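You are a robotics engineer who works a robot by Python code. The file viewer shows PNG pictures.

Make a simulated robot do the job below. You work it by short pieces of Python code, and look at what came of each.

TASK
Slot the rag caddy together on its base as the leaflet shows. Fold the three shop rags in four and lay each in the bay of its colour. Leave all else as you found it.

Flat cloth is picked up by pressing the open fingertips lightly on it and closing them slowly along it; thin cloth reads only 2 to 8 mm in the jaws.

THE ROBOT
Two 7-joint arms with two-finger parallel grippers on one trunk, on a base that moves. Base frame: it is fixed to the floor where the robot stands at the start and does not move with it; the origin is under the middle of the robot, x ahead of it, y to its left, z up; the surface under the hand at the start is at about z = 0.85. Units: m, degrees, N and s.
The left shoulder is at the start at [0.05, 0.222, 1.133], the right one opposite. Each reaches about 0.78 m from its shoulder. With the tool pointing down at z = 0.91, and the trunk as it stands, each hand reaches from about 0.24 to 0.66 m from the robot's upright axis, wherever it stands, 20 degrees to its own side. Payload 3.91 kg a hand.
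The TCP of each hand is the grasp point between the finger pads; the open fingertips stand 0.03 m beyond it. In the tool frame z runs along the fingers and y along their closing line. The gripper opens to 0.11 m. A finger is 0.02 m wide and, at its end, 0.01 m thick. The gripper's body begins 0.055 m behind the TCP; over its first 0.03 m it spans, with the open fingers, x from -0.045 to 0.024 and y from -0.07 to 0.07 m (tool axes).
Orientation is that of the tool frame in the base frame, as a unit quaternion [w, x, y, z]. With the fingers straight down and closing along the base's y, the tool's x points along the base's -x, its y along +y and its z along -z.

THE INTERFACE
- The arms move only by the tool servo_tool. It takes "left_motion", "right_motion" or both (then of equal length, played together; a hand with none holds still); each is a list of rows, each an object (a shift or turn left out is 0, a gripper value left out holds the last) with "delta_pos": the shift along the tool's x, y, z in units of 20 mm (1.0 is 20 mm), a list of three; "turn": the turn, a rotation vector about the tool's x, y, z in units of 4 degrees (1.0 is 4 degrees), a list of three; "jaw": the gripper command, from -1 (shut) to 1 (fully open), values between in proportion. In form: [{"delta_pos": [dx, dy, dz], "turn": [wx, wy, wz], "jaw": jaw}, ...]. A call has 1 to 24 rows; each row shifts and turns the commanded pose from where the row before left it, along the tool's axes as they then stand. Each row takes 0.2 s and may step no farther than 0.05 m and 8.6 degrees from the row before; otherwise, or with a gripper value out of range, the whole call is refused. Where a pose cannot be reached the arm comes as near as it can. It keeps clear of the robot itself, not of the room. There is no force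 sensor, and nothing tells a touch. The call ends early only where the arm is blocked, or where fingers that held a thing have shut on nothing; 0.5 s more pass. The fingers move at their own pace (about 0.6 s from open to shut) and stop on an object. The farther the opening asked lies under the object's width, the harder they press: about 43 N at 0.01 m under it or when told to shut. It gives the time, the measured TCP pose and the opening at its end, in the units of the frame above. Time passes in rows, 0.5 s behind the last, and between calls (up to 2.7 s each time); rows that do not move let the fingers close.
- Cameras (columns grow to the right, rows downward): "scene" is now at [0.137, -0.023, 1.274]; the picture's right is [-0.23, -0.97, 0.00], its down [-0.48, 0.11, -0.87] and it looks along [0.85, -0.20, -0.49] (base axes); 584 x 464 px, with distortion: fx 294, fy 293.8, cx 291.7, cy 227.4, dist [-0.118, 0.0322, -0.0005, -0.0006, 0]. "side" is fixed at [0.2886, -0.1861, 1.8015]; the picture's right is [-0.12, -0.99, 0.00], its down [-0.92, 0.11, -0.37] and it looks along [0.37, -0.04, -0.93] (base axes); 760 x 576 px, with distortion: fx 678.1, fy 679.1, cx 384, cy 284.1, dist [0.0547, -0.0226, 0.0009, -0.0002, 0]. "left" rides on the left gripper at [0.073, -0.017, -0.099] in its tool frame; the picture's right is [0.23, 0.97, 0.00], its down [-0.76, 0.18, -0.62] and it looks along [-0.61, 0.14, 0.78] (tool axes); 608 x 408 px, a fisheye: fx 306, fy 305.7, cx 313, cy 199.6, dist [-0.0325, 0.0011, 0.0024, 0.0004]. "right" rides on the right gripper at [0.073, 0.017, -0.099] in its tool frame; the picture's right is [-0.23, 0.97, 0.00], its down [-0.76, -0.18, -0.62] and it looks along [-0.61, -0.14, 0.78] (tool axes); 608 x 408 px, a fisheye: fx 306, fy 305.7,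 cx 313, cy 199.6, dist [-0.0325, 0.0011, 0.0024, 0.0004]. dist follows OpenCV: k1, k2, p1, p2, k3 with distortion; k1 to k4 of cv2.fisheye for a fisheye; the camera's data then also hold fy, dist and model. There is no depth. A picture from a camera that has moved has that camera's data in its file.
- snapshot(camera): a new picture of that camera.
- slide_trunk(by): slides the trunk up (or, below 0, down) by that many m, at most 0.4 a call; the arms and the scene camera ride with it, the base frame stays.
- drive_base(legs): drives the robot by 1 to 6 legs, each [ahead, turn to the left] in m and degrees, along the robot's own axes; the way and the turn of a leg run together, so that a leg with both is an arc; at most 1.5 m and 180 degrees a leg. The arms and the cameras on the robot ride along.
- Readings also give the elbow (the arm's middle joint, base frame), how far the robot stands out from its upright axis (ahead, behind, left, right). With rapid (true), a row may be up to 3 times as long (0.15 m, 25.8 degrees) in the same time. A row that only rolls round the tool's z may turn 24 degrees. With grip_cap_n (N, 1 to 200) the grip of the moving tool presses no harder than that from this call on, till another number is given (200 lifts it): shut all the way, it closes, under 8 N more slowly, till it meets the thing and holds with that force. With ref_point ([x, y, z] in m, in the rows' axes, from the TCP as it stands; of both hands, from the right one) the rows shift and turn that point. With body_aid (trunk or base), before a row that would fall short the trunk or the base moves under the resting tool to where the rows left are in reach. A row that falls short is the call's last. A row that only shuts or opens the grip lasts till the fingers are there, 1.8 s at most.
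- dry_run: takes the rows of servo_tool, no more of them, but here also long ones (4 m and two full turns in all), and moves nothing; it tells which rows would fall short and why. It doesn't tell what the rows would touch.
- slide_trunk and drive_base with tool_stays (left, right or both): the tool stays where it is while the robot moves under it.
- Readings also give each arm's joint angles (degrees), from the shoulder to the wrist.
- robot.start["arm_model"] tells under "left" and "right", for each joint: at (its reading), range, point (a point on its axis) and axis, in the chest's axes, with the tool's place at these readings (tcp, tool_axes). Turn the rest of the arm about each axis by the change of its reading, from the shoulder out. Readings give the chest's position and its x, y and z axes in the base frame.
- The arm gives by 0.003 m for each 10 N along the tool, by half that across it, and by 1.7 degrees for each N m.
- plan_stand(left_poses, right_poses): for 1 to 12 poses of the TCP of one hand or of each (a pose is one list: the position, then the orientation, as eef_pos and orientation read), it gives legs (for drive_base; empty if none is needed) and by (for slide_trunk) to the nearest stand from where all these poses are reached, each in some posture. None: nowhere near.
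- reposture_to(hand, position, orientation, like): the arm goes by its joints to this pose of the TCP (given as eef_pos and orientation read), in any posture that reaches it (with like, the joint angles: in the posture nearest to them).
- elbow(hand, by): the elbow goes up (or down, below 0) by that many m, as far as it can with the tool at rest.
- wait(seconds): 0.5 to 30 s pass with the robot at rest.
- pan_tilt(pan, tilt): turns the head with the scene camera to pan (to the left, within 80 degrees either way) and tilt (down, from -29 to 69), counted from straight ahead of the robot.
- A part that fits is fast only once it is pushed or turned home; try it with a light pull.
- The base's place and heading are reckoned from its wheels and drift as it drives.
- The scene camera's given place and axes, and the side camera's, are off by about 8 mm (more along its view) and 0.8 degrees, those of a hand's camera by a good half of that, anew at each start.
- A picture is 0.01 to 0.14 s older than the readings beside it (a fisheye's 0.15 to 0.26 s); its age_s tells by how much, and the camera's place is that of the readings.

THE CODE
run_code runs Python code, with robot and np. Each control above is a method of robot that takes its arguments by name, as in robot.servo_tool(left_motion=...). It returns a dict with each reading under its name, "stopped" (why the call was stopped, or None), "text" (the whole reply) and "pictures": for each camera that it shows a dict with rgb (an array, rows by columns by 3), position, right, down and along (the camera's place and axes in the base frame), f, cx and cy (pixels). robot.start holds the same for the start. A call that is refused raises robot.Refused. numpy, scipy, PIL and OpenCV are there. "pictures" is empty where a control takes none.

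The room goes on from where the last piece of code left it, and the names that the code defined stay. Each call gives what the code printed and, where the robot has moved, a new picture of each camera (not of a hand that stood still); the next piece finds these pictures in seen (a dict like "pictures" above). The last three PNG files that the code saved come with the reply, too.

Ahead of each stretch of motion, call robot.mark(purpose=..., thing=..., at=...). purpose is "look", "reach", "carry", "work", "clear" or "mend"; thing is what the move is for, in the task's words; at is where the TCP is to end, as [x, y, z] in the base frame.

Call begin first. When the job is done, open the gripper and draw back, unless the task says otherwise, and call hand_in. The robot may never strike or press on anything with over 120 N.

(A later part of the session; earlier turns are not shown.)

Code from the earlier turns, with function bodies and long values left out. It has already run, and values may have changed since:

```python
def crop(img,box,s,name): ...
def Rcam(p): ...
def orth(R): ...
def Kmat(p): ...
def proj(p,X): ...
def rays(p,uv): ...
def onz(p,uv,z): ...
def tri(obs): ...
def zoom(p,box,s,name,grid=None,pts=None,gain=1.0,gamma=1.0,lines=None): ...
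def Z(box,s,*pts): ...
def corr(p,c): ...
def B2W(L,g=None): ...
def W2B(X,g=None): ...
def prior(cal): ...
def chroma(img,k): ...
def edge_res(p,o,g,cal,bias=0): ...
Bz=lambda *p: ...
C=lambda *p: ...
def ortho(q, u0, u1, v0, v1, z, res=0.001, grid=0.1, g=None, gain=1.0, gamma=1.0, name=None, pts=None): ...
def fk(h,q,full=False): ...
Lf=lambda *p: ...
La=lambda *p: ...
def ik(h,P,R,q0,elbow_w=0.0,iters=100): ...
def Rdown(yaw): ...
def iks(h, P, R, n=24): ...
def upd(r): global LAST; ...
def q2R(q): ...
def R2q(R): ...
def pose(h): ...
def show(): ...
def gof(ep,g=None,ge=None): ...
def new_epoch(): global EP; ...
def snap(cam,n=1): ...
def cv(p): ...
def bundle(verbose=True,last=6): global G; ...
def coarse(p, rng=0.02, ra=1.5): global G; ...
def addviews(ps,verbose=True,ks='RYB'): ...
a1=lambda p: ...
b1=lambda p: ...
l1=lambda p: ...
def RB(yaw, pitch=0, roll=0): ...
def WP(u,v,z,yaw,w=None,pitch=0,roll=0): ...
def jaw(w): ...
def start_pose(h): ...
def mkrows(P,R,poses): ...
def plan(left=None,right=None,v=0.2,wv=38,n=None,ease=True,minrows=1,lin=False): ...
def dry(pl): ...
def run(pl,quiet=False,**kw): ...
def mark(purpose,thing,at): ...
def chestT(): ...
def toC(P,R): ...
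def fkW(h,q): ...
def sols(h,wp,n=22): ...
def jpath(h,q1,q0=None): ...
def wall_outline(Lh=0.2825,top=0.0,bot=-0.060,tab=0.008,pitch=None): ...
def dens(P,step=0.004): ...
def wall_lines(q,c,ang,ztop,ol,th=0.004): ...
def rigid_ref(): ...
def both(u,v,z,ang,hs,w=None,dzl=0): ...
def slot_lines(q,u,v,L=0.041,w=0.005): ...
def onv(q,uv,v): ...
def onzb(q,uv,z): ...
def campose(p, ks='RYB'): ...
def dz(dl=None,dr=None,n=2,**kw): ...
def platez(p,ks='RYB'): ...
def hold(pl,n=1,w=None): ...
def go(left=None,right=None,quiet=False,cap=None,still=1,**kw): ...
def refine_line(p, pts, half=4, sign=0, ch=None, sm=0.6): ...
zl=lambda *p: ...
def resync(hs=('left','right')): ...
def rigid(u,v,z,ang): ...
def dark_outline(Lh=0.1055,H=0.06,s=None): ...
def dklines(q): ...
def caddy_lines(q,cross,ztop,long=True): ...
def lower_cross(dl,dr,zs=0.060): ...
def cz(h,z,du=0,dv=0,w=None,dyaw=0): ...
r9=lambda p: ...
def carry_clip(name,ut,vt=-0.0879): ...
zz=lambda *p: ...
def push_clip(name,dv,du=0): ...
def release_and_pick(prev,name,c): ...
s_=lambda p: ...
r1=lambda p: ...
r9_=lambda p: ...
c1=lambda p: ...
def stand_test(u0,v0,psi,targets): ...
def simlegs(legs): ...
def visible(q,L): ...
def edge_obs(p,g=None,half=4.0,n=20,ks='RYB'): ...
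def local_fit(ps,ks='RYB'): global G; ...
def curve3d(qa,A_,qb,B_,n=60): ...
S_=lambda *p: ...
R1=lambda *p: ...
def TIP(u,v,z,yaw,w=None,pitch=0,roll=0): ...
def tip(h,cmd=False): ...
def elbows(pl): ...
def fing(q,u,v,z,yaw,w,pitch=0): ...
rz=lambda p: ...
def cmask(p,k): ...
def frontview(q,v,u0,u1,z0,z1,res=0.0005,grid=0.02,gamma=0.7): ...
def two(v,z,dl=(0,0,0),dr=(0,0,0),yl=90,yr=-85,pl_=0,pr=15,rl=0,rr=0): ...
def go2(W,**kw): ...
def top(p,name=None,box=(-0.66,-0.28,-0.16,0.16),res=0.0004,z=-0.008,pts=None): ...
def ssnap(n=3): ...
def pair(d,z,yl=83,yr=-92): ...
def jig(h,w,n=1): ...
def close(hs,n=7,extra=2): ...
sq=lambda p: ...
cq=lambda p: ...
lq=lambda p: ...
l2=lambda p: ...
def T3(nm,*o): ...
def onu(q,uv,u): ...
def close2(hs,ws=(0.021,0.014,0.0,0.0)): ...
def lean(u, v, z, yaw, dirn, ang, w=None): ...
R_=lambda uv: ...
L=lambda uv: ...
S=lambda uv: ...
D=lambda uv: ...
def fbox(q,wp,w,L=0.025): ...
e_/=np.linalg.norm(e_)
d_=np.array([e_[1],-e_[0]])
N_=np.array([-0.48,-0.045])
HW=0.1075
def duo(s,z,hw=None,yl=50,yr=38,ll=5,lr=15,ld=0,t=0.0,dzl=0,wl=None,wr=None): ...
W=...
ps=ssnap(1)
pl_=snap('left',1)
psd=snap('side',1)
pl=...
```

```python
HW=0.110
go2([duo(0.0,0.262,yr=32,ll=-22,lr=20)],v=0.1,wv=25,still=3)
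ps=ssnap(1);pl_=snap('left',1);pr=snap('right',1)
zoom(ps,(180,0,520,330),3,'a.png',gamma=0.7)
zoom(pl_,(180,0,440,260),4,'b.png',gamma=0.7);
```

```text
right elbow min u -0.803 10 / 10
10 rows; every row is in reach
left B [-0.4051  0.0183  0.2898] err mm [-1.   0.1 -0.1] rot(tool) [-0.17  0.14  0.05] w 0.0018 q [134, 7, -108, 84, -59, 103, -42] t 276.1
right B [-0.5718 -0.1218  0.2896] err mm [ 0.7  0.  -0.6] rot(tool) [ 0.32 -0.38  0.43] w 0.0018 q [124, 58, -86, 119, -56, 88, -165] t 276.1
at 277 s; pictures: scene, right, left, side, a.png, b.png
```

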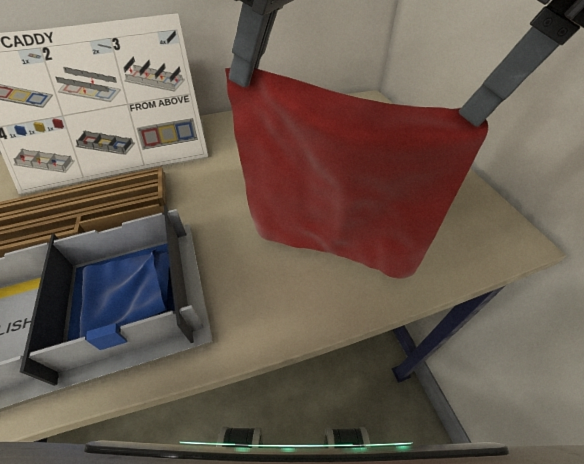

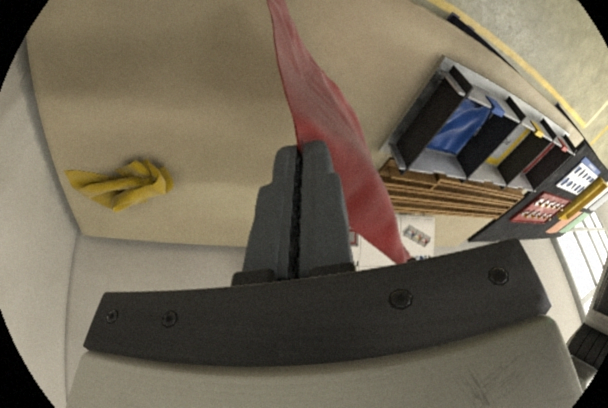

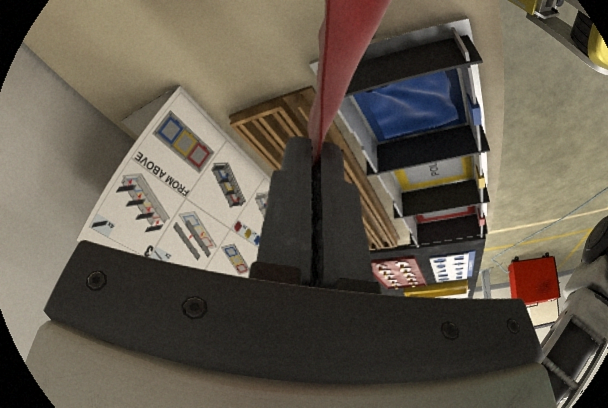

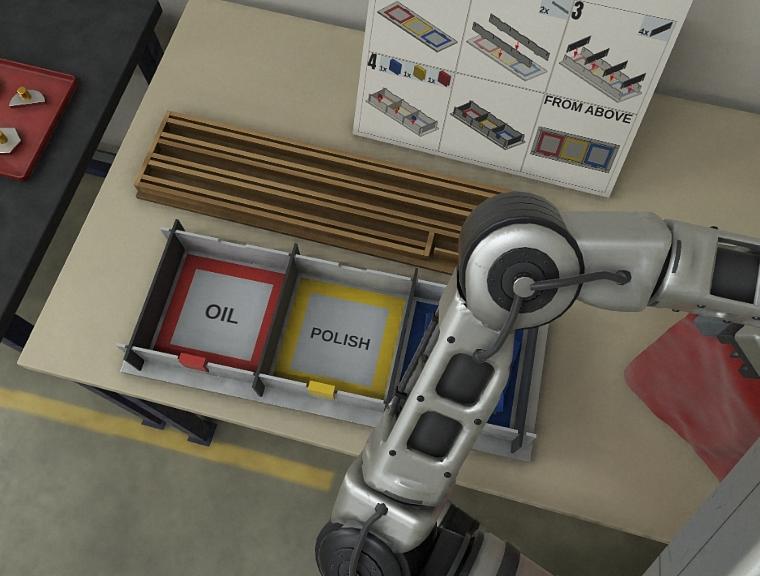

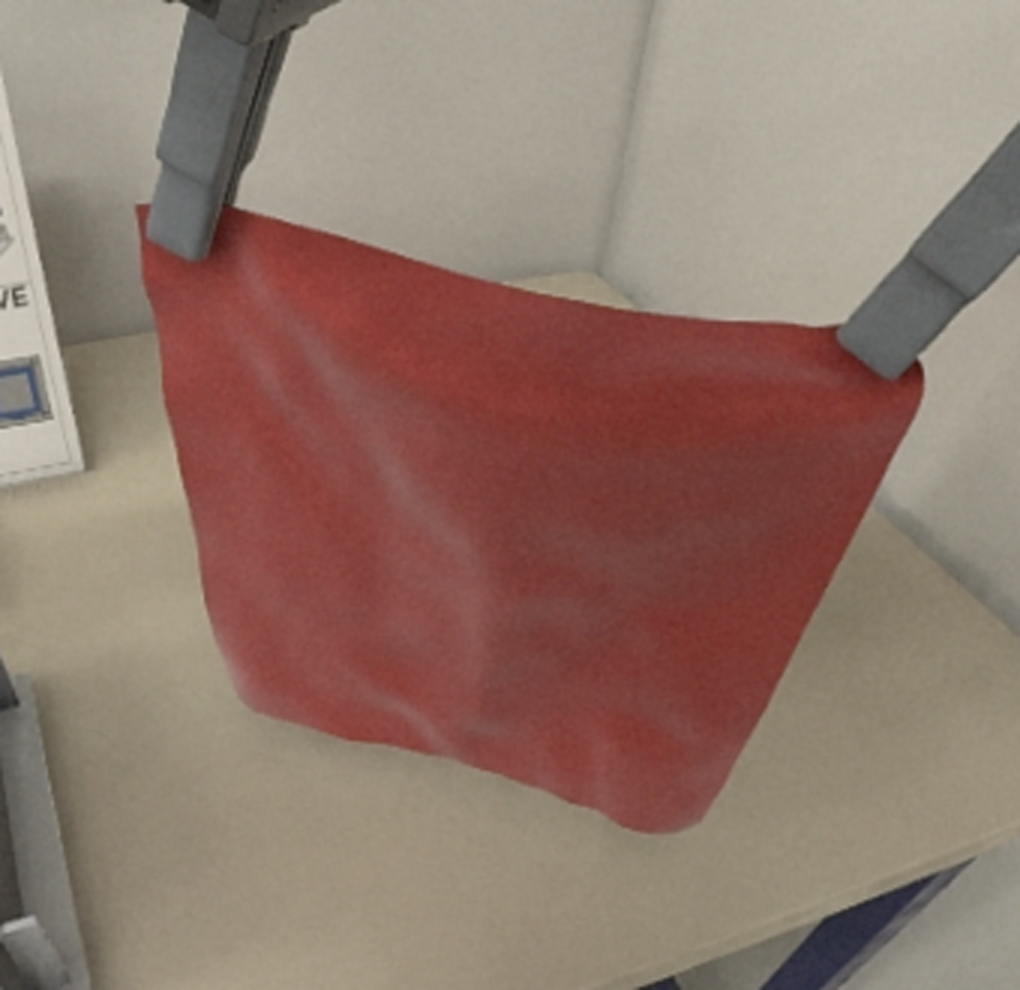

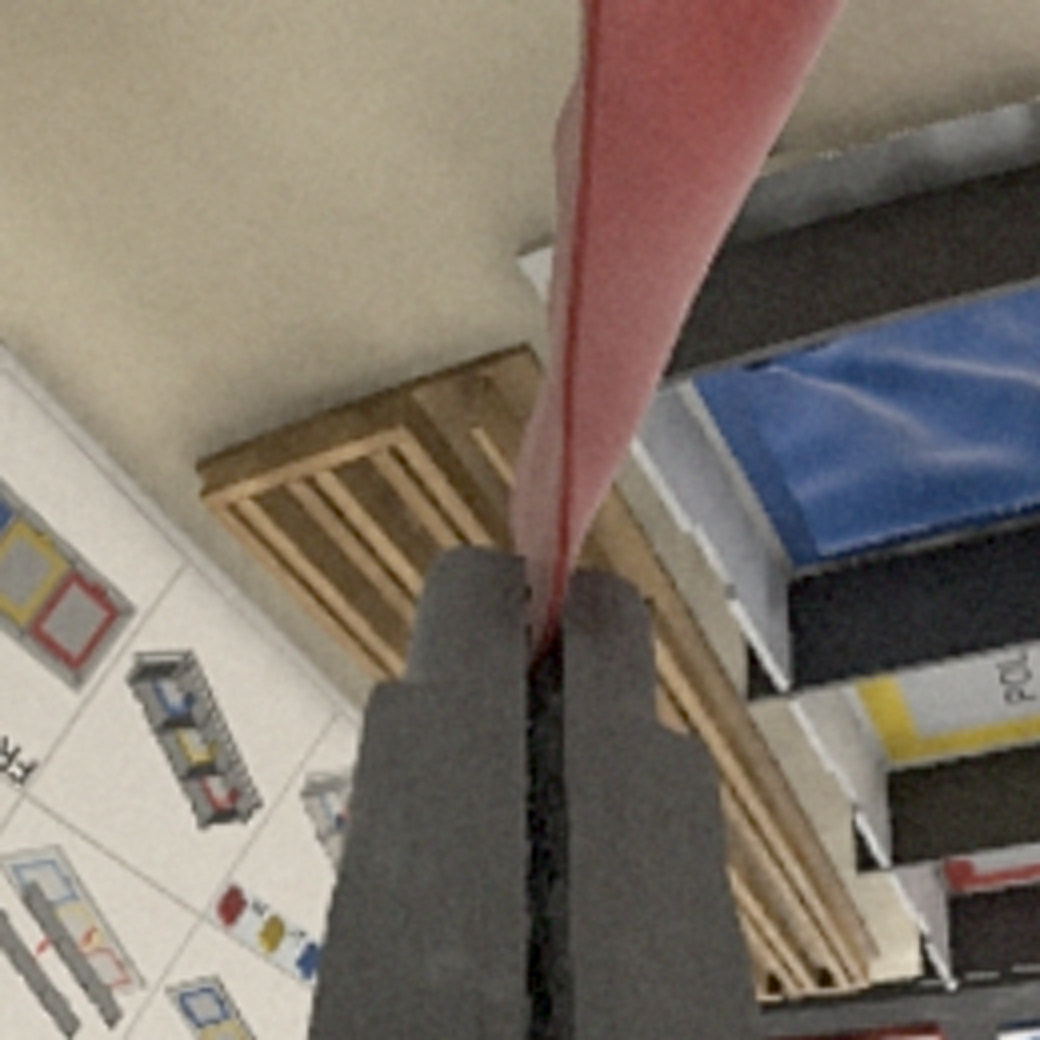

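```python
def duoq(s,z,lim=-165,**kw):
    for yr in range(50,-10,-1):
        a,b=duo(s,z,yr=yr,**kw);o=[q for sw,q in sols('right',b) if round(sw)==90 and q[0]>0]
        if o and lim<=o[0][6]<0: print(s,z,'yr',yr,'Ldist',round(np.linalg.norm(W2B(a[0]-0.19*a[1][:,2])[0]-[-0.108,-0.262,0.27]),3));return a,b
W=[duoq(0.008,0.243,ll=-22,lr=19),duoq(-0.02,0.221,ll=-22,lr=18),duoq(-0.06,0.184,ll=-21,lr=16,ld=3),duoq(-0.105,0.138,ll=-20,lr=15,ld=6),duoq(-0.135,0.108,ll=-20,lr=15,ld=8)]
go2(W,v=0.10,wv=25,still=2)
ps=ssnap(2);psd=snap('side',2)
zoom(ps,(200,60,480,310),4,'a.png',gamma=0.7)
top(ps,'b.png',box=(-0.72,-0.32,-0.20,0.20),res=0.0004,z=-0.010);
```

```text
0.008 0.243 yr 32 Ldist 0.451
-0.02 0.221 yr 28 Ldist 0.468
-0.06 0.184 yr 25 Ldist 0.483
-0.105 0.138 yr 20 Ldist 0.505
-0.135 0.108 yr 17 Ldist 0.524
right elbow min u -0.812 14 / 14
14 rows; every row is in reach
left B [-0.487   0.1191  0.1352] err mm [-0.  -0.4 -0.8] rot(tool) [-0.37 -0.01  0.34] w 0.0018 q [112, -4, -118, 64, -77, 83, -47] t 279.5
right B [-0.6538 -0.0189  0.1357] err mm [ 0.4  0.7 -1. ] rot(tool) [ 0.11 -0.07  0.16] w 0.0018 q [105, 55, -100, 109, -84, 73, -164] t 279.5
at 280 s; pictures: scene, right, left, side, a.png, b.png
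```

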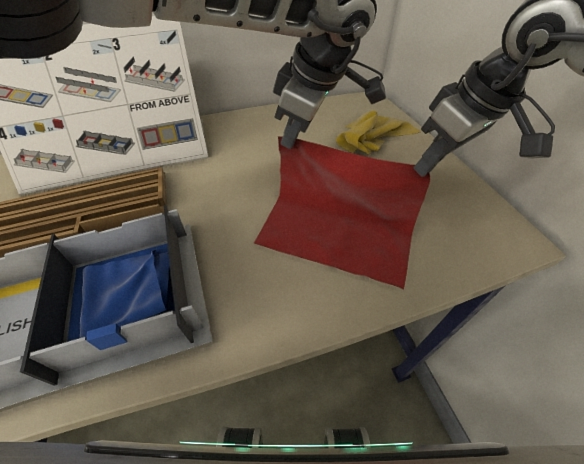

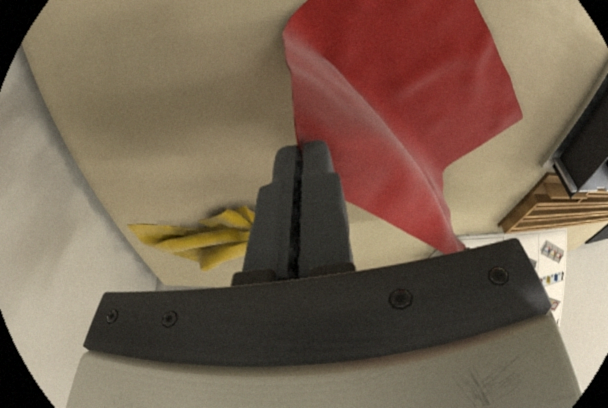

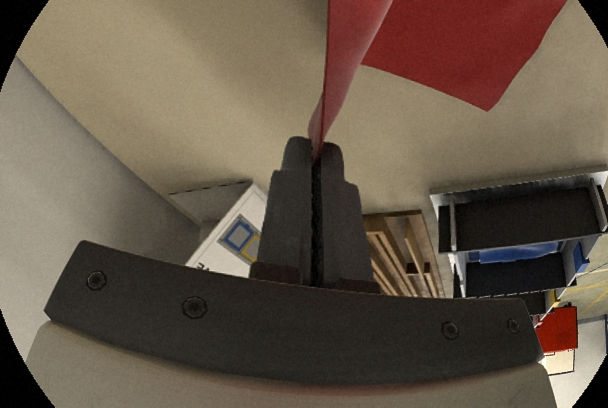

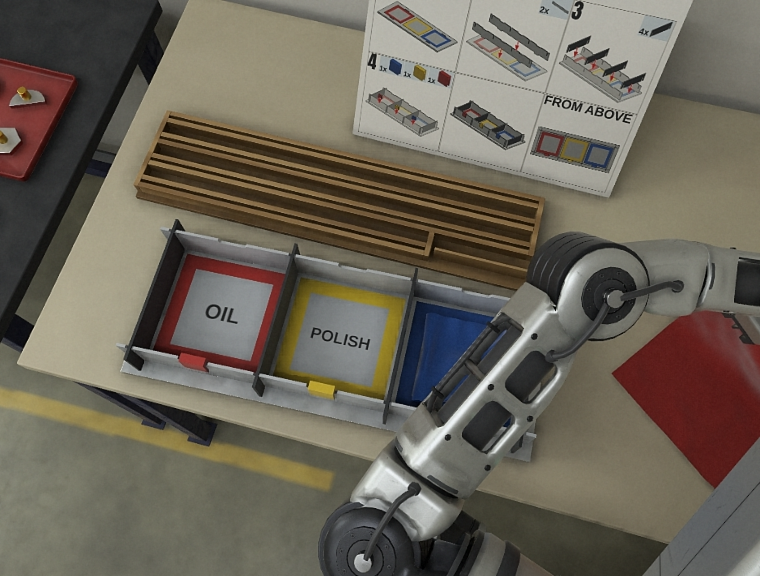

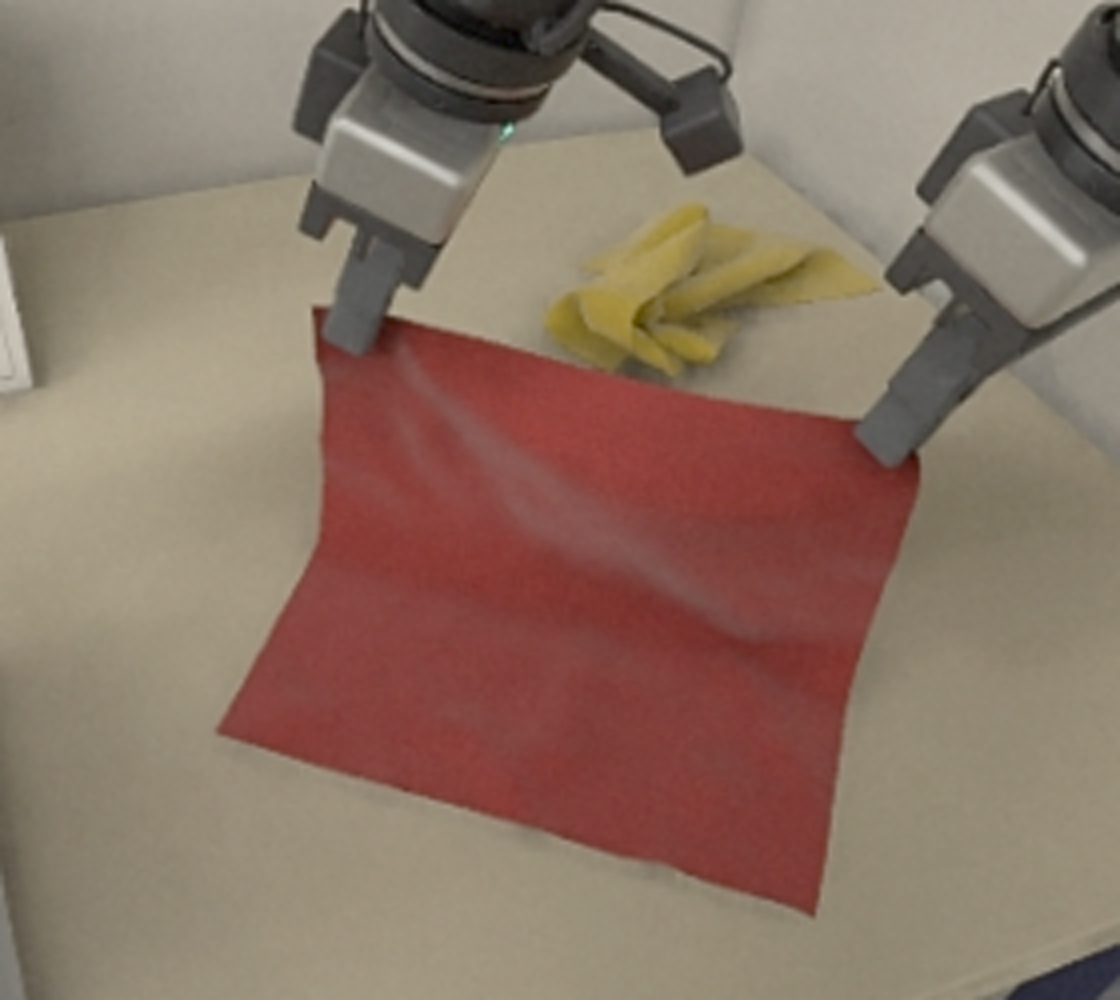

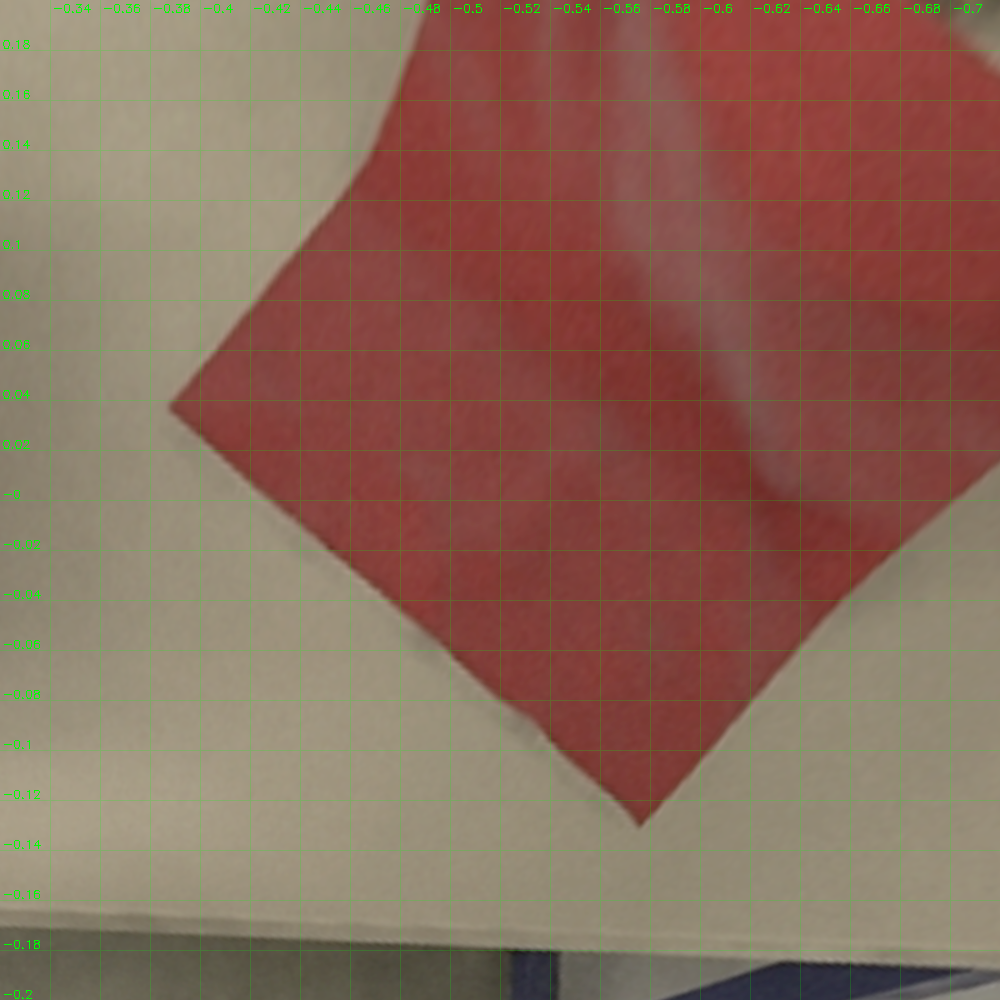

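```python
W=[duoq(-0.112,0.112,ll=-20,lr=15,ld=12),duoq(-0.078,0.092,ll=-20,lr=15,ld=18,t=-0.002),duoq(-0.05,0.060,ll=-20,lr=15,ld=23,t=-0.003,hw=0.111),duoq(-0.031,0.028,ll=-20,lr=15,ld=26,t=-0.004,hw=0.112)]
go2(W,v=0.09,wv=25,still=2)
ps=ssnap(2);psd=snap('side',2);pl_=snap('left',2);pr=snap('right',2)
def st(uv): x=np.atleast_2d(uv)[:,:2]-N_;return np.c_[x@d_,x@e_].round(4)
zoom(ps,(220,110,480,330),4,'a.png',gamma=0.7)
top(ps,'b.png',box=(-0.72,-0.32,-0.20,0.20),res=0.0004,z=-0.006);
```

```text
-0.112 0.112 yr 24 Ldist 0.487
-0.078 0.092 yr 35 Ldist 0.432
-0.05 0.06 yr 45 Ldist 0.388
Traceback (most recent call last):
  File "code133", line 3, in <module>
    go2(W,v=0.09,wv=25,still=2)
    ~~~^^^^^^^^^^^^^^^^^^^^^^^^
  File "code70", line 5, in go2
    pl=hold(plan([w[0] for w in W],[w[1] for w in W],**{k:v for k,v in kw.items() if k!='still'}),kw.get('still',1));elbows(pl);r=dry(pl)
                  ~^^^
TypeError: 'NoneType' object is not subscriptable
at 280 s; pictures: none, as the robot has not moved
```

```python
for ld in(10,15,20,26):
    a,b=duo(-0.031,0.028,yr=45,ll=-20,lr=15,ld=ld,t=-0.004,hw=0.112)
    print(ld,[(round(sw),np.round(q).astype(int).tolist(),W2B(fkW('right',q)[2][3])[0].round(3).tolist()) for sw,q in sols('right',b) if 75<sw<115 and q[0]>0])
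```

```text
10 [(90, [84, 62, -91, 134, -107, 73, -172], [-0.82, -0.356, 0.252]), (100, [102, 60, -111, 134, -105, 64, -169], [-0.818, -0.35, 0.297]), (110, [117, 56, -128, 134, -102, 55, -167], [-0.808, -0.341, 0.341])]
15 [(80, [64, 61, -71, 138, -117, 82, -172], [-0.814, -0.362, 0.204]), (90, [83, 62, -91, 138, -115, 74, -167], [-0.82, -0.356, 0.25]), (100, [102, 60, -112, 138, -113, 65, -163], [-0.818, -0.349, 0.295]), (110, [117, 56, -129, 138, -112, 56, -159], [-0.808, -0.339, 0.34])]
20 [(80, [63, 61, -72, 141, -124, 83, -168], [-0.813, -0.362, 0.2]), (90, [82, 62, -92, 141, -122, 76, -163], [-0.819, -0.355, 0.246]), (100, [100, 60, -112, 141, -121, 67, -158], [-0.817, -0.345, 0.292]), (110, [115, 55, -129, 141, -121, 59, -152], [-0.808, -0.335, 0.337])]
26 []
at 280 s; pictures: none, as the robot has not moved
```

```python
W=[duoq(-0.112,0.112,ll=-20,lr=15,ld=10),duoq(-0.078,0.092,ll=-20,lr=15,ld=13,t=-0.002),duoq(-0.05,0.060,ll=-20,lr=15,ld=15,t=-0.003,hw=0.111),duoq(-0.031,0.028,ll=-20,lr=15,ld=16,t=-0.004,hw=0.112)]
go2(W,v=0.09,wv=25,still=2)
ps=ssnap(2);psd=snap('side',2);pl_=snap('left',2);pr=snap('right',2)
def st(uv): x=np.atleast_2d(uv)[:,:2]-N_;return np.c_[x@d_,x@e_].round(4)
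zoom(ps,(220,110,480,330),4,'a.png',gamma=0.7)
top(ps,'b.png',box=(-0.72,-0.32,-0.20,0.20),res=0.0004,z=-0.006);
```

```text
-0.112 0.112 yr 22 Ldist 0.494
-0.078 0.092 yr 31 Ldist 0.449
-0.05 0.06 yr 38 Ldist 0.415
-0.031 0.028 yr 43 Ldist 0.395
right elbow min u -0.82 11 / 11
11 rows; every row is in reach
left B [-0.4191  0.0344  0.0548] err mm [ 0.2 -0.7 -0.3] rot(tool) [-0.38  0.04  0.12] w 0.0018 q [116, 4, -125, 105, -92, 68, -12] t 282.0
right B [-0.5882 -0.1062  0.0551] err mm [ 1.5  0.2 -0.8] rot(tool) [ 0.2  -0.23  0.21] w 0.0018 q [99, 60, -110, 138, -115, 66, -160] t 282.0
at 282 s; pictures: scene, right, left, side, a.png, b.png
```

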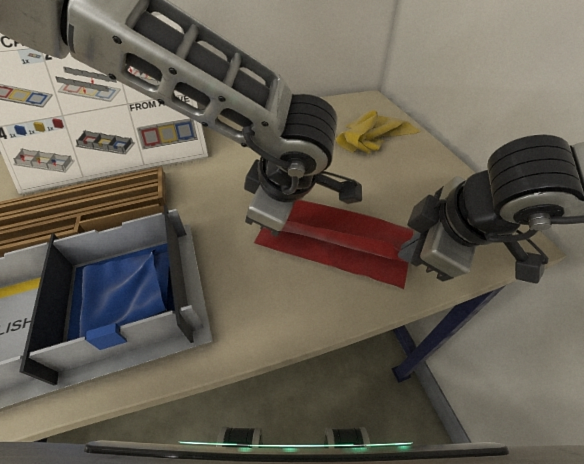

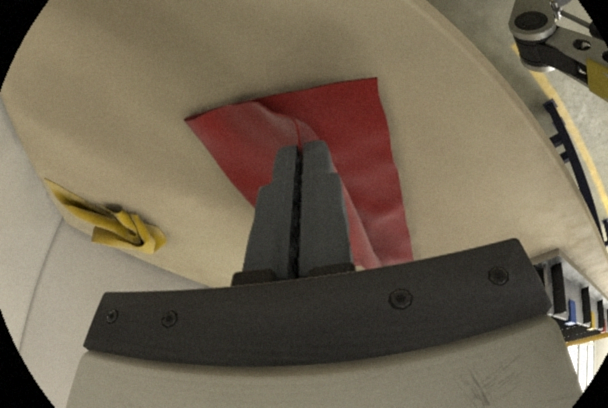

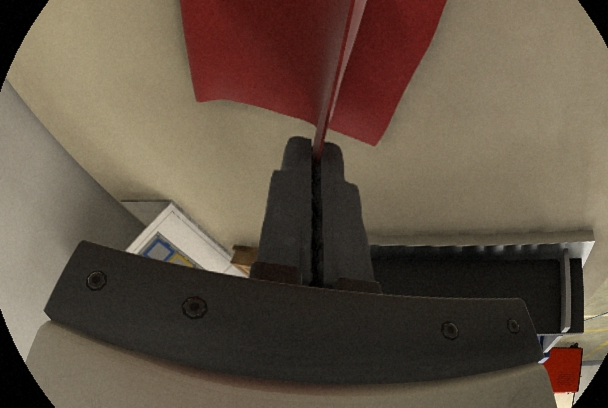

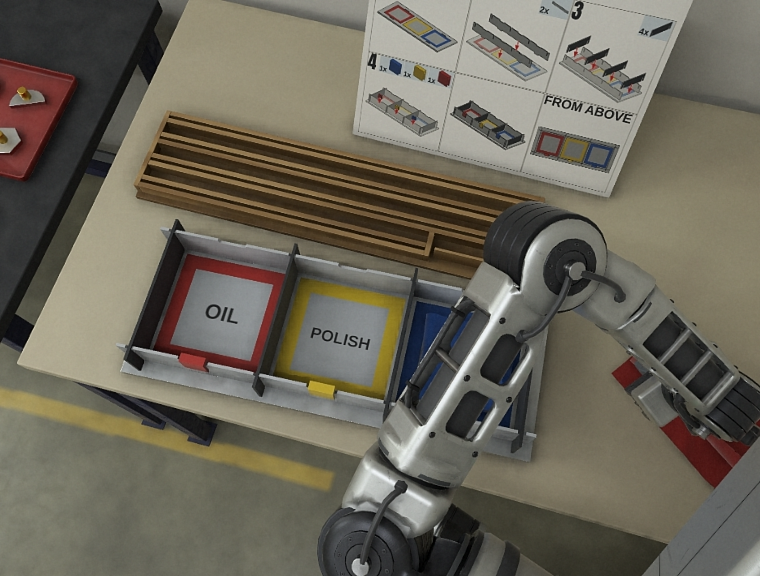

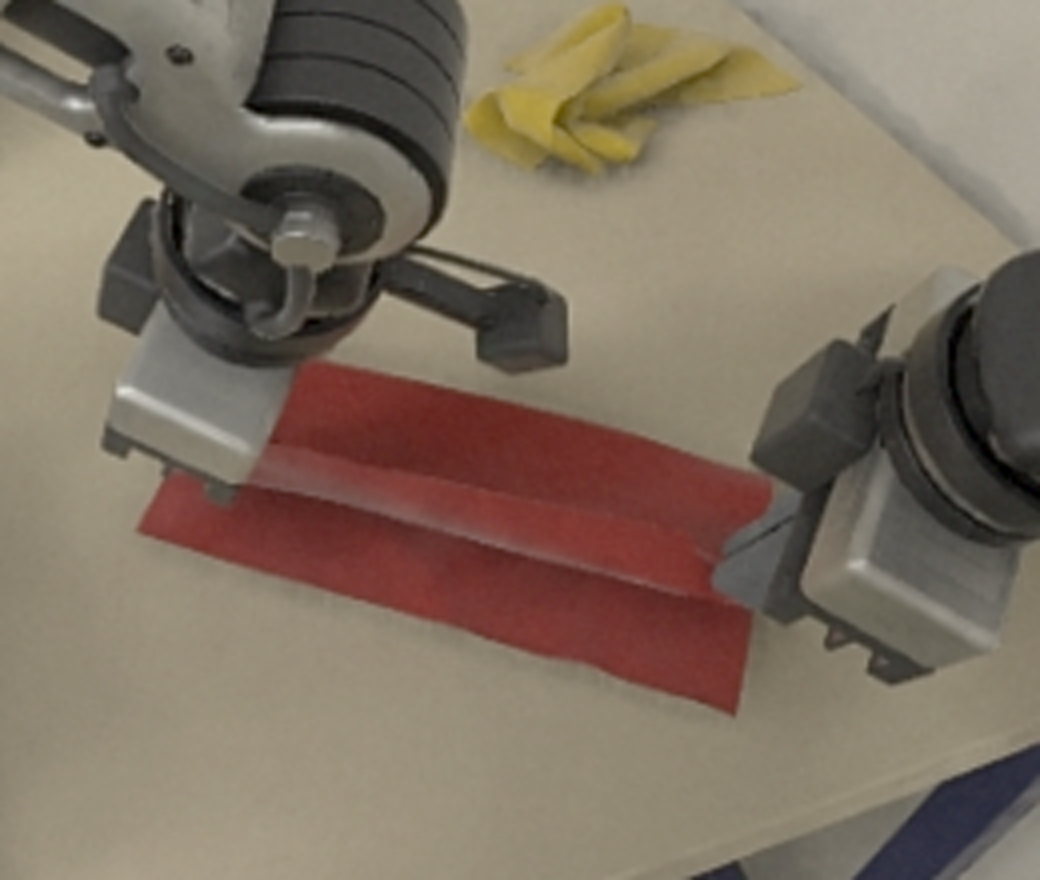

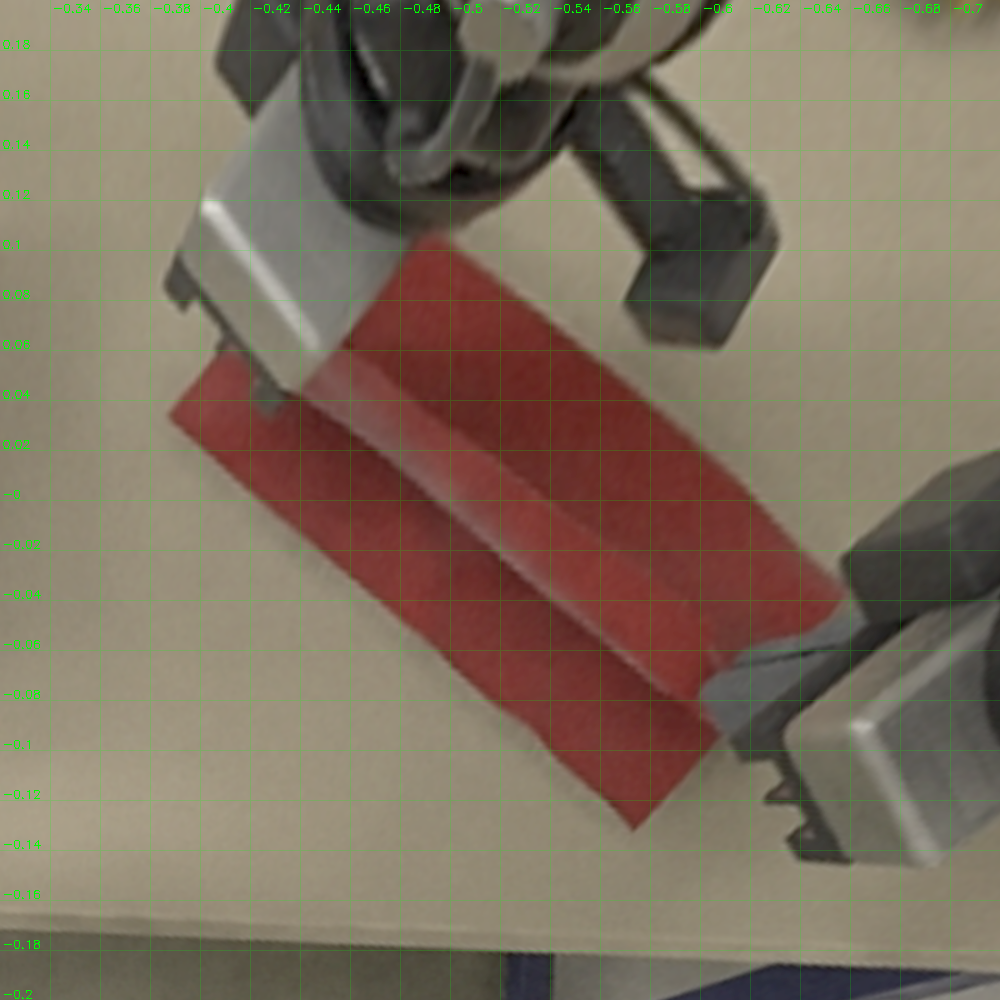

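```python
ql,qr=cv(pl_),cv(pr)
print('left crease',st(onzb(ql,(198,101),-0.004)),'corner',st(onzb(ql,(376,146),-0.009)))
print('right crease',st(onzb(qr,(185,120),-0.006)),'corner',st(onzb(qr,(377,78),-0.009)))
print(st(tip('left')),st(tip('right')))
zoom(pr,(170,50,430,260),4,'a.png',gamma=0.7);zoom(pl_,(170,0,460,200),4,'b.png',gamma=0.7);
```

```text
left crease [[-0.117   0.1318]] corner [[-0.0002  0.1229]]
right crease [[-0.1172 -0.1325]] corner [[ 0.0073 -0.1278]]
[[-0.0301  0.1077]] [[-0.0304 -0.1146]]
at 282 s; pictures: a.png, b.png
```

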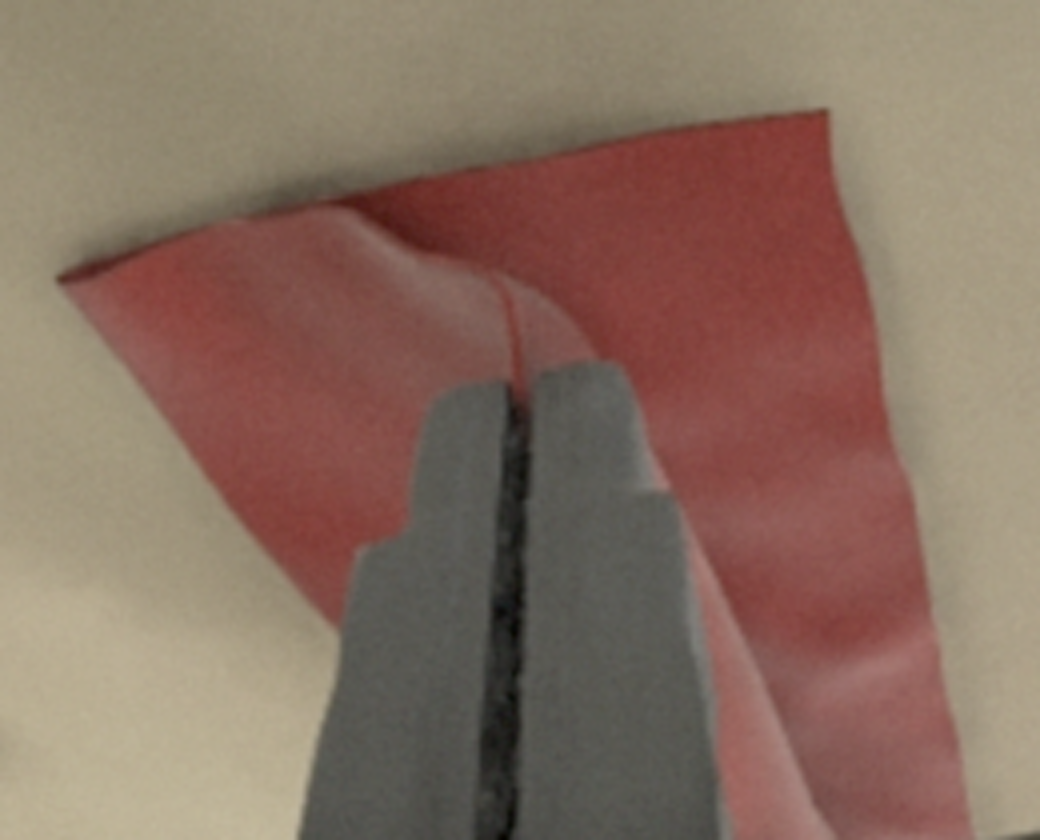

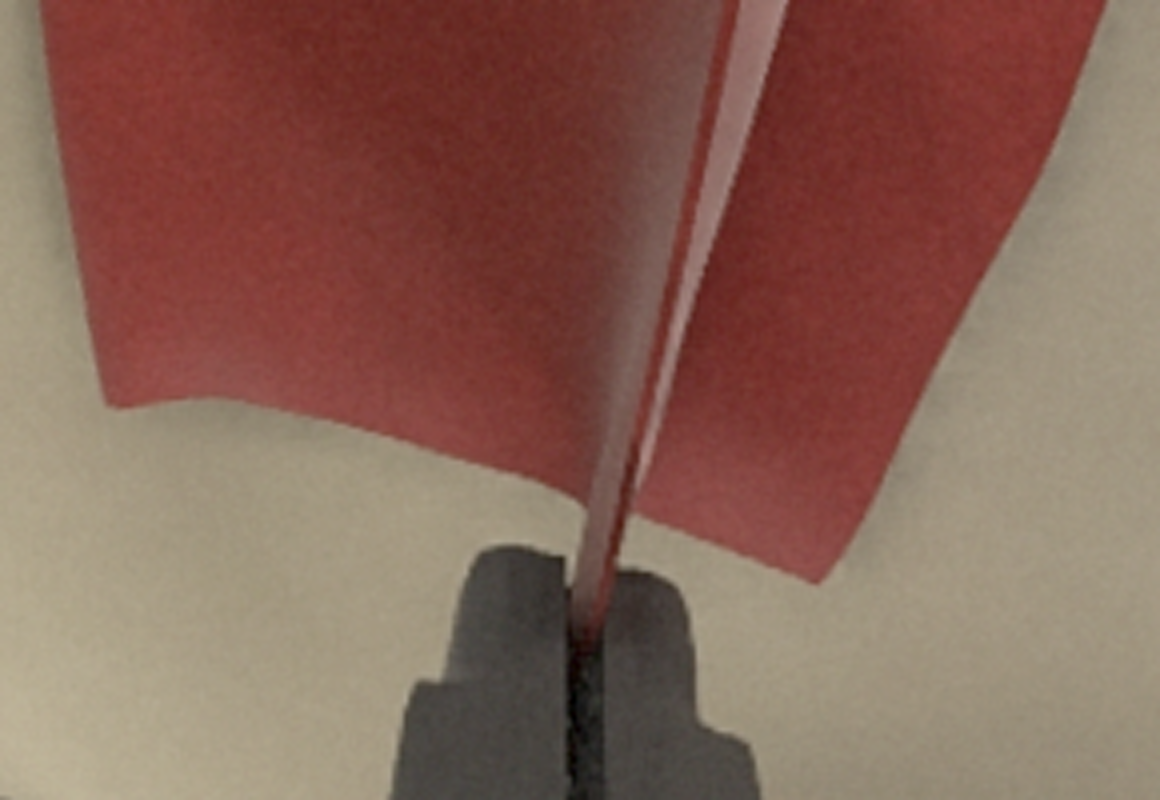

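```python
def duo2(sl,sr,z,w=None,ld=16,ll=-20,lr=15,yl=50,yr=43,tl=-0.004,tr=-0.005):
    a,_=duo(sl,z,hw=0.112,t=tl,ll=ll,lr=lr,ld=ld,yl=yl,yr=yr,wl=w,wr=w);_,b=duo(sr,z,hw=0.112,t=tr,ll=ll,lr=lr,ld=ld,yl=yl,yr=yr,wl=w,wr=w);return a,b
go2([duo2(-0.027,-0.019,0.013)],v=0.06,still=0)
mark('clear','red rag',[-0.48,-0.045,0.12])
W=[duo2(-0.027,-0.019,0.014,0.016),duo2(-0.022,-0.015,0.016,0.02),duo2(-0.012,-0.006,0.019,0.02,ld=15),duo2(0.0,0.004,0.026,0.02,ld=13),duo2(0.008,0.011,0.042,0.024,ld=10,ll=-16,lr=13,yr=38),duo2(0.008,0.010,0.066,0.03,ld=7,ll=-11,lr=10,yl=55,yr=32),duo2(0.0,0.0,0.09,0.03,ld=4,ll=-6,lr=7,yl=61,yr=26,tr=-0.015),duo2(-0.01,-0.012,0.10,0.03,ld=2,ll=-3,lr=5,yl=66,yr=21,tr=-0.03)]
pl=hold({'left':[w[0] for w in W],'right':[w[1] for w in W]},2);elbows(pl);r=dry(pl)
if 'short' not in r['text']:
    run(pl)
    ps=ssnap(3);psd=snap('side',2);pl_=snap('left',2);pr=snap('right',2)
    zoom(ps,(230,130,450,310),5,'a.png',gamma=0.7)
    top(ps,'b.png',box=(-0.72,-0.32,-0.20,0.20),res=0.0004,z=-0.006)
```

```text
right elbow min u -0.819 2 / 2
2 rows; every row is in reach
left B [-0.4165  0.0305  0.0402] err mm [ 0.3 -1.5  0.1] rot(tool) [-0.35 -0.07  0.13] w 0.0018 q [115, 3, -126, 105, -94, 67, -10] t 282.9
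right B [-0.5811 -0.1161  0.0404] err mm [ 1.7  0.2 -0.5] rot(tool) [ 0.21 -0.2   0.35] w 0.0018 q [97, 60, -111, 140, -120, 66, -157] t 282.9
right elbow min u -0.82 10 / 10
10 rows; every row is in reach
left B [-0.4043  0.029   0.1306] err mm [-0.4 -0.9  0.6] rot(tool) [0.02 0.04 0.16] w 0.03 q [119, 18, -115, 100, -68, 73, -21] t 285.3
right B [-0.5968 -0.1294  0.1297] err mm [ 1.4 -0.4 -0.2] rot(tool) [-0.12 -0.41  0.03] w 0.0306 q [110, 59, -102, 131, -80, 82, -151] t 285.3
at 285 s; pictures: scene, right, left, side, a.png, b.png
```

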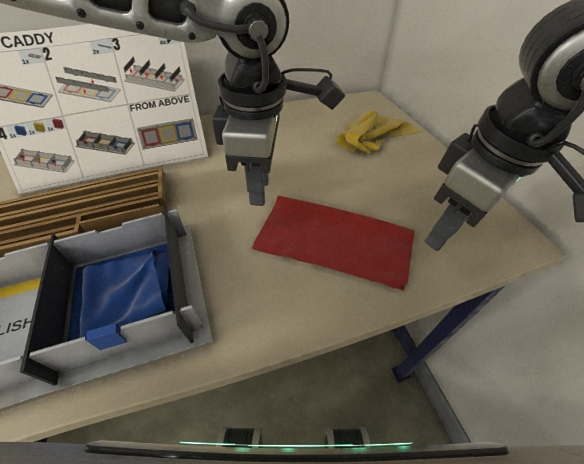

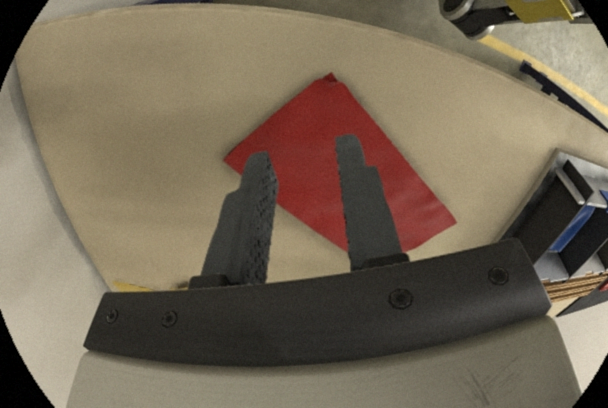

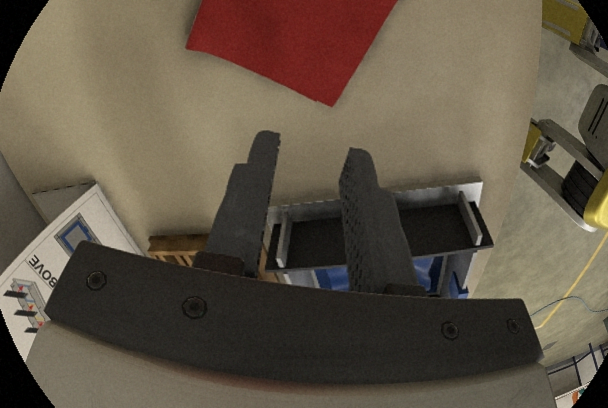

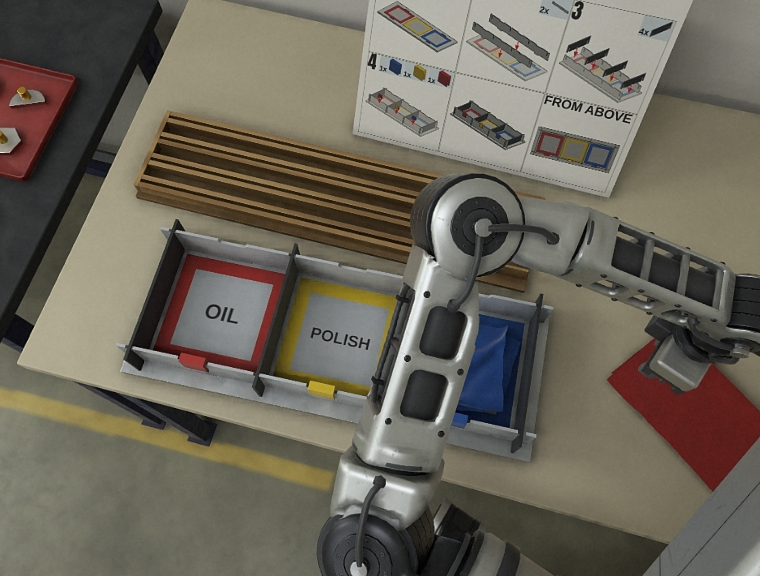

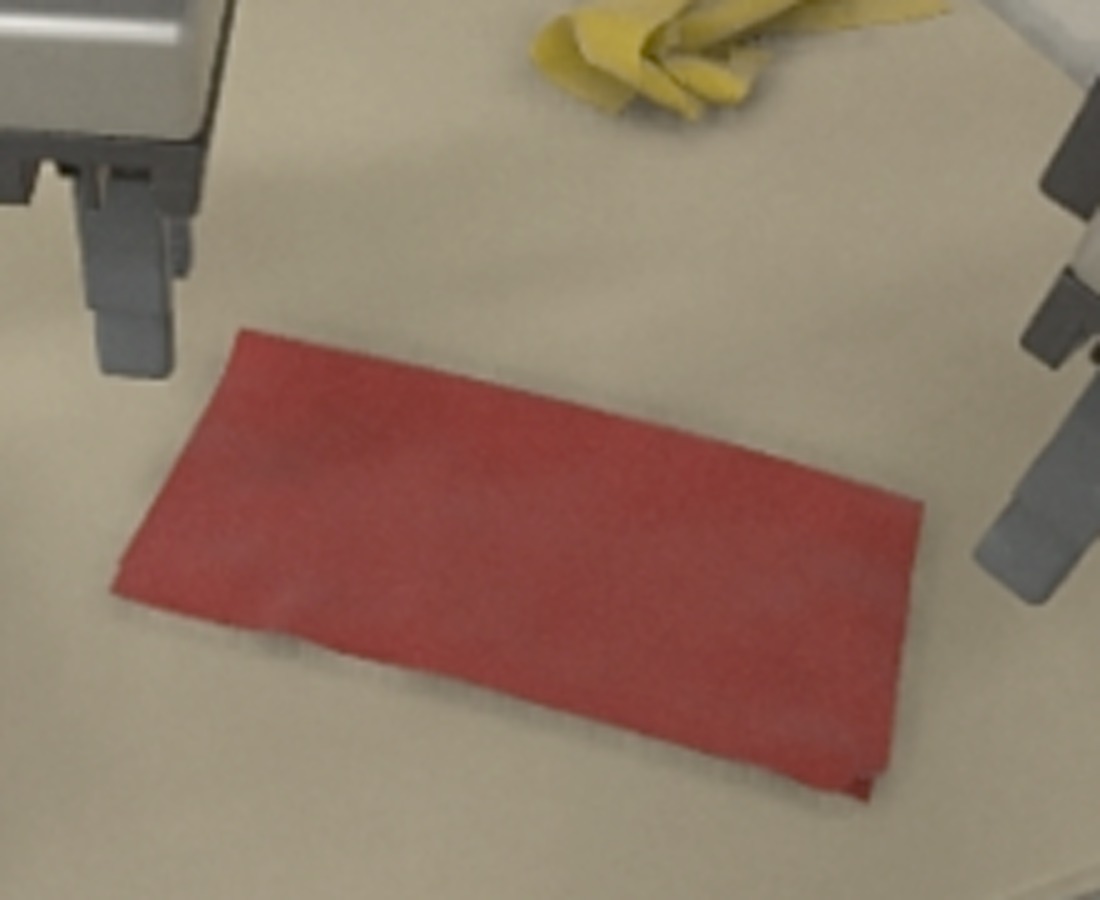

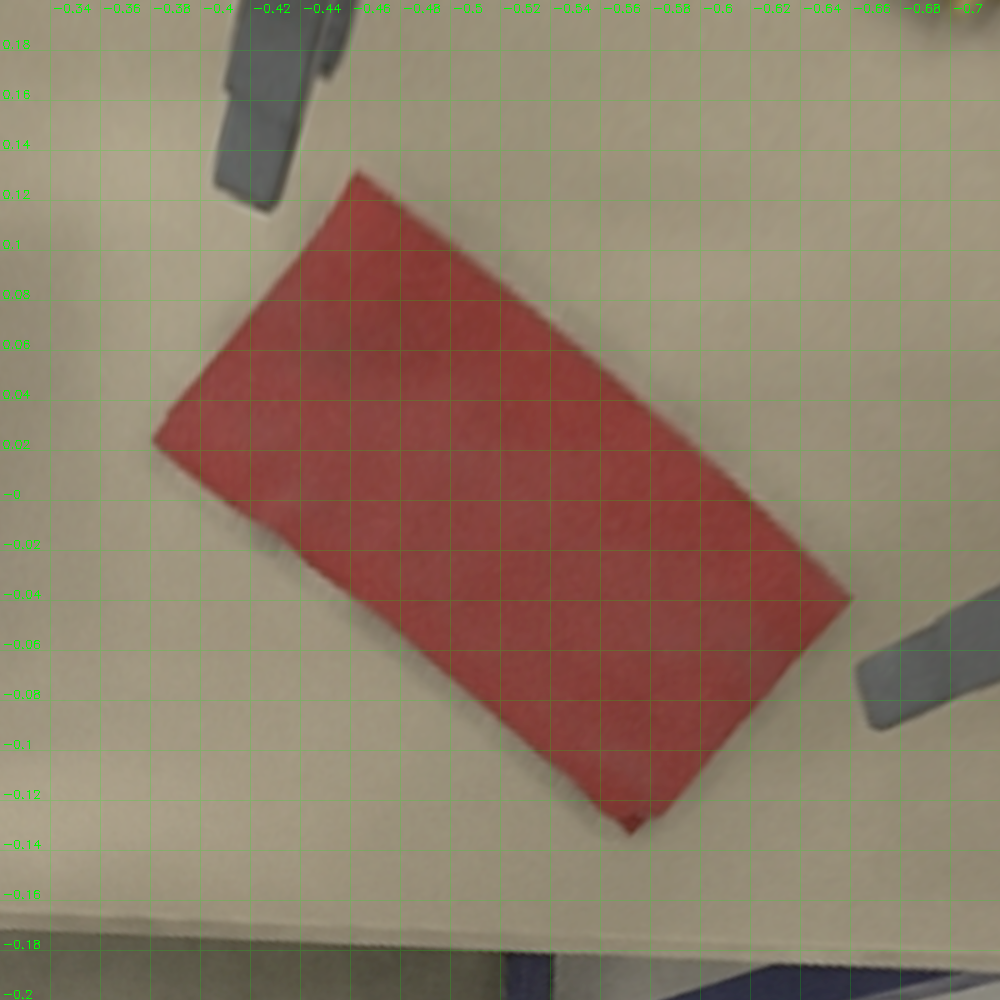

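```python
for yaw in(90,135,180):
    for (u,v,z) in [(0.176,0.05,0.13),(0.176,-0.05,0.025),(0.226,0,0.13),(0.126,0,0.025)]:
        print(yaw,(u,v,z),[np.round(q).astype(int).tolist() for sw,q in sols('left',TIP(u,v,z,yaw)) if round(sw)==90 and q[0]>0])
mark('reach','red rag',[-0.519,-0.005,0.02])
W=[(TIP(-0.46,0.012,0.085,105,0.03),lean(-0.66,-0.02,0.13,0,(0.2,-1),10,0.03)),
   (TIP(-0.519,-0.005,0.025,139.5,0.03),lean(-0.70,0.13,0.13,-15,(0.25,-1),25,0.03))]
pl=hold(plan([w[0] for w in W],[w[1] for w in W],v=0.2,wv=42),2);elbows(pl);r=dry(pl)
print([np.round(q).astype(int).tolist() for sw,q in sols('left',W[1][0]) if round(sw)==90 and q[0]>0])
```

```text
90 (0.176, 0.05, 0.13) [[70, 112, -63, 95, -82, 97, -85]]
90 (0.176, -0.05, 0.025) [[93, 131, -96, 114, -93, 88, -86]]
90 (0.226, 0, 0.13) [[75, 121, -69, 94, -82, 97, -95]]
90 (0.126, 0, 0.025) [[95, 120, -97, 115, -93, 88, -74]]
135 (0.176, 0.05, 0.13) [[70, 112, -63, 95, -82, 97, -40]]
135 (0.176, -0.05, 0.025) [[93, 131, -96, 114, -93, 88, -41]]
135 (0.226, 0, 0.13) [[75, 121, -69, 94, -82, 97, -50]]
135 (0.126, 0, 0.025) [[95, 120, -97, 115, -93, 88, -29]]
180 (0.176, 0.05, 0.13) [[70, 112, -63, 95, -82, 97, 5]]
180 (0.176, -0.05, 0.025) [[93, 131, -96, 114, -93, 88, 4]]
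180 (0.226, 0, 0.13) [[75, 121, -69, 94, -82, 97, -5]]
180 (0.126, 0, 0.025) [[95, 120, -97, 115, -93, 88, 16]]
right elbow min u -0.816 12 / 12
12 rows; every row is in reach
[[88, 1, -92, 79, -92, 88, 58]]
at 285 s; pictures: scene, side
```

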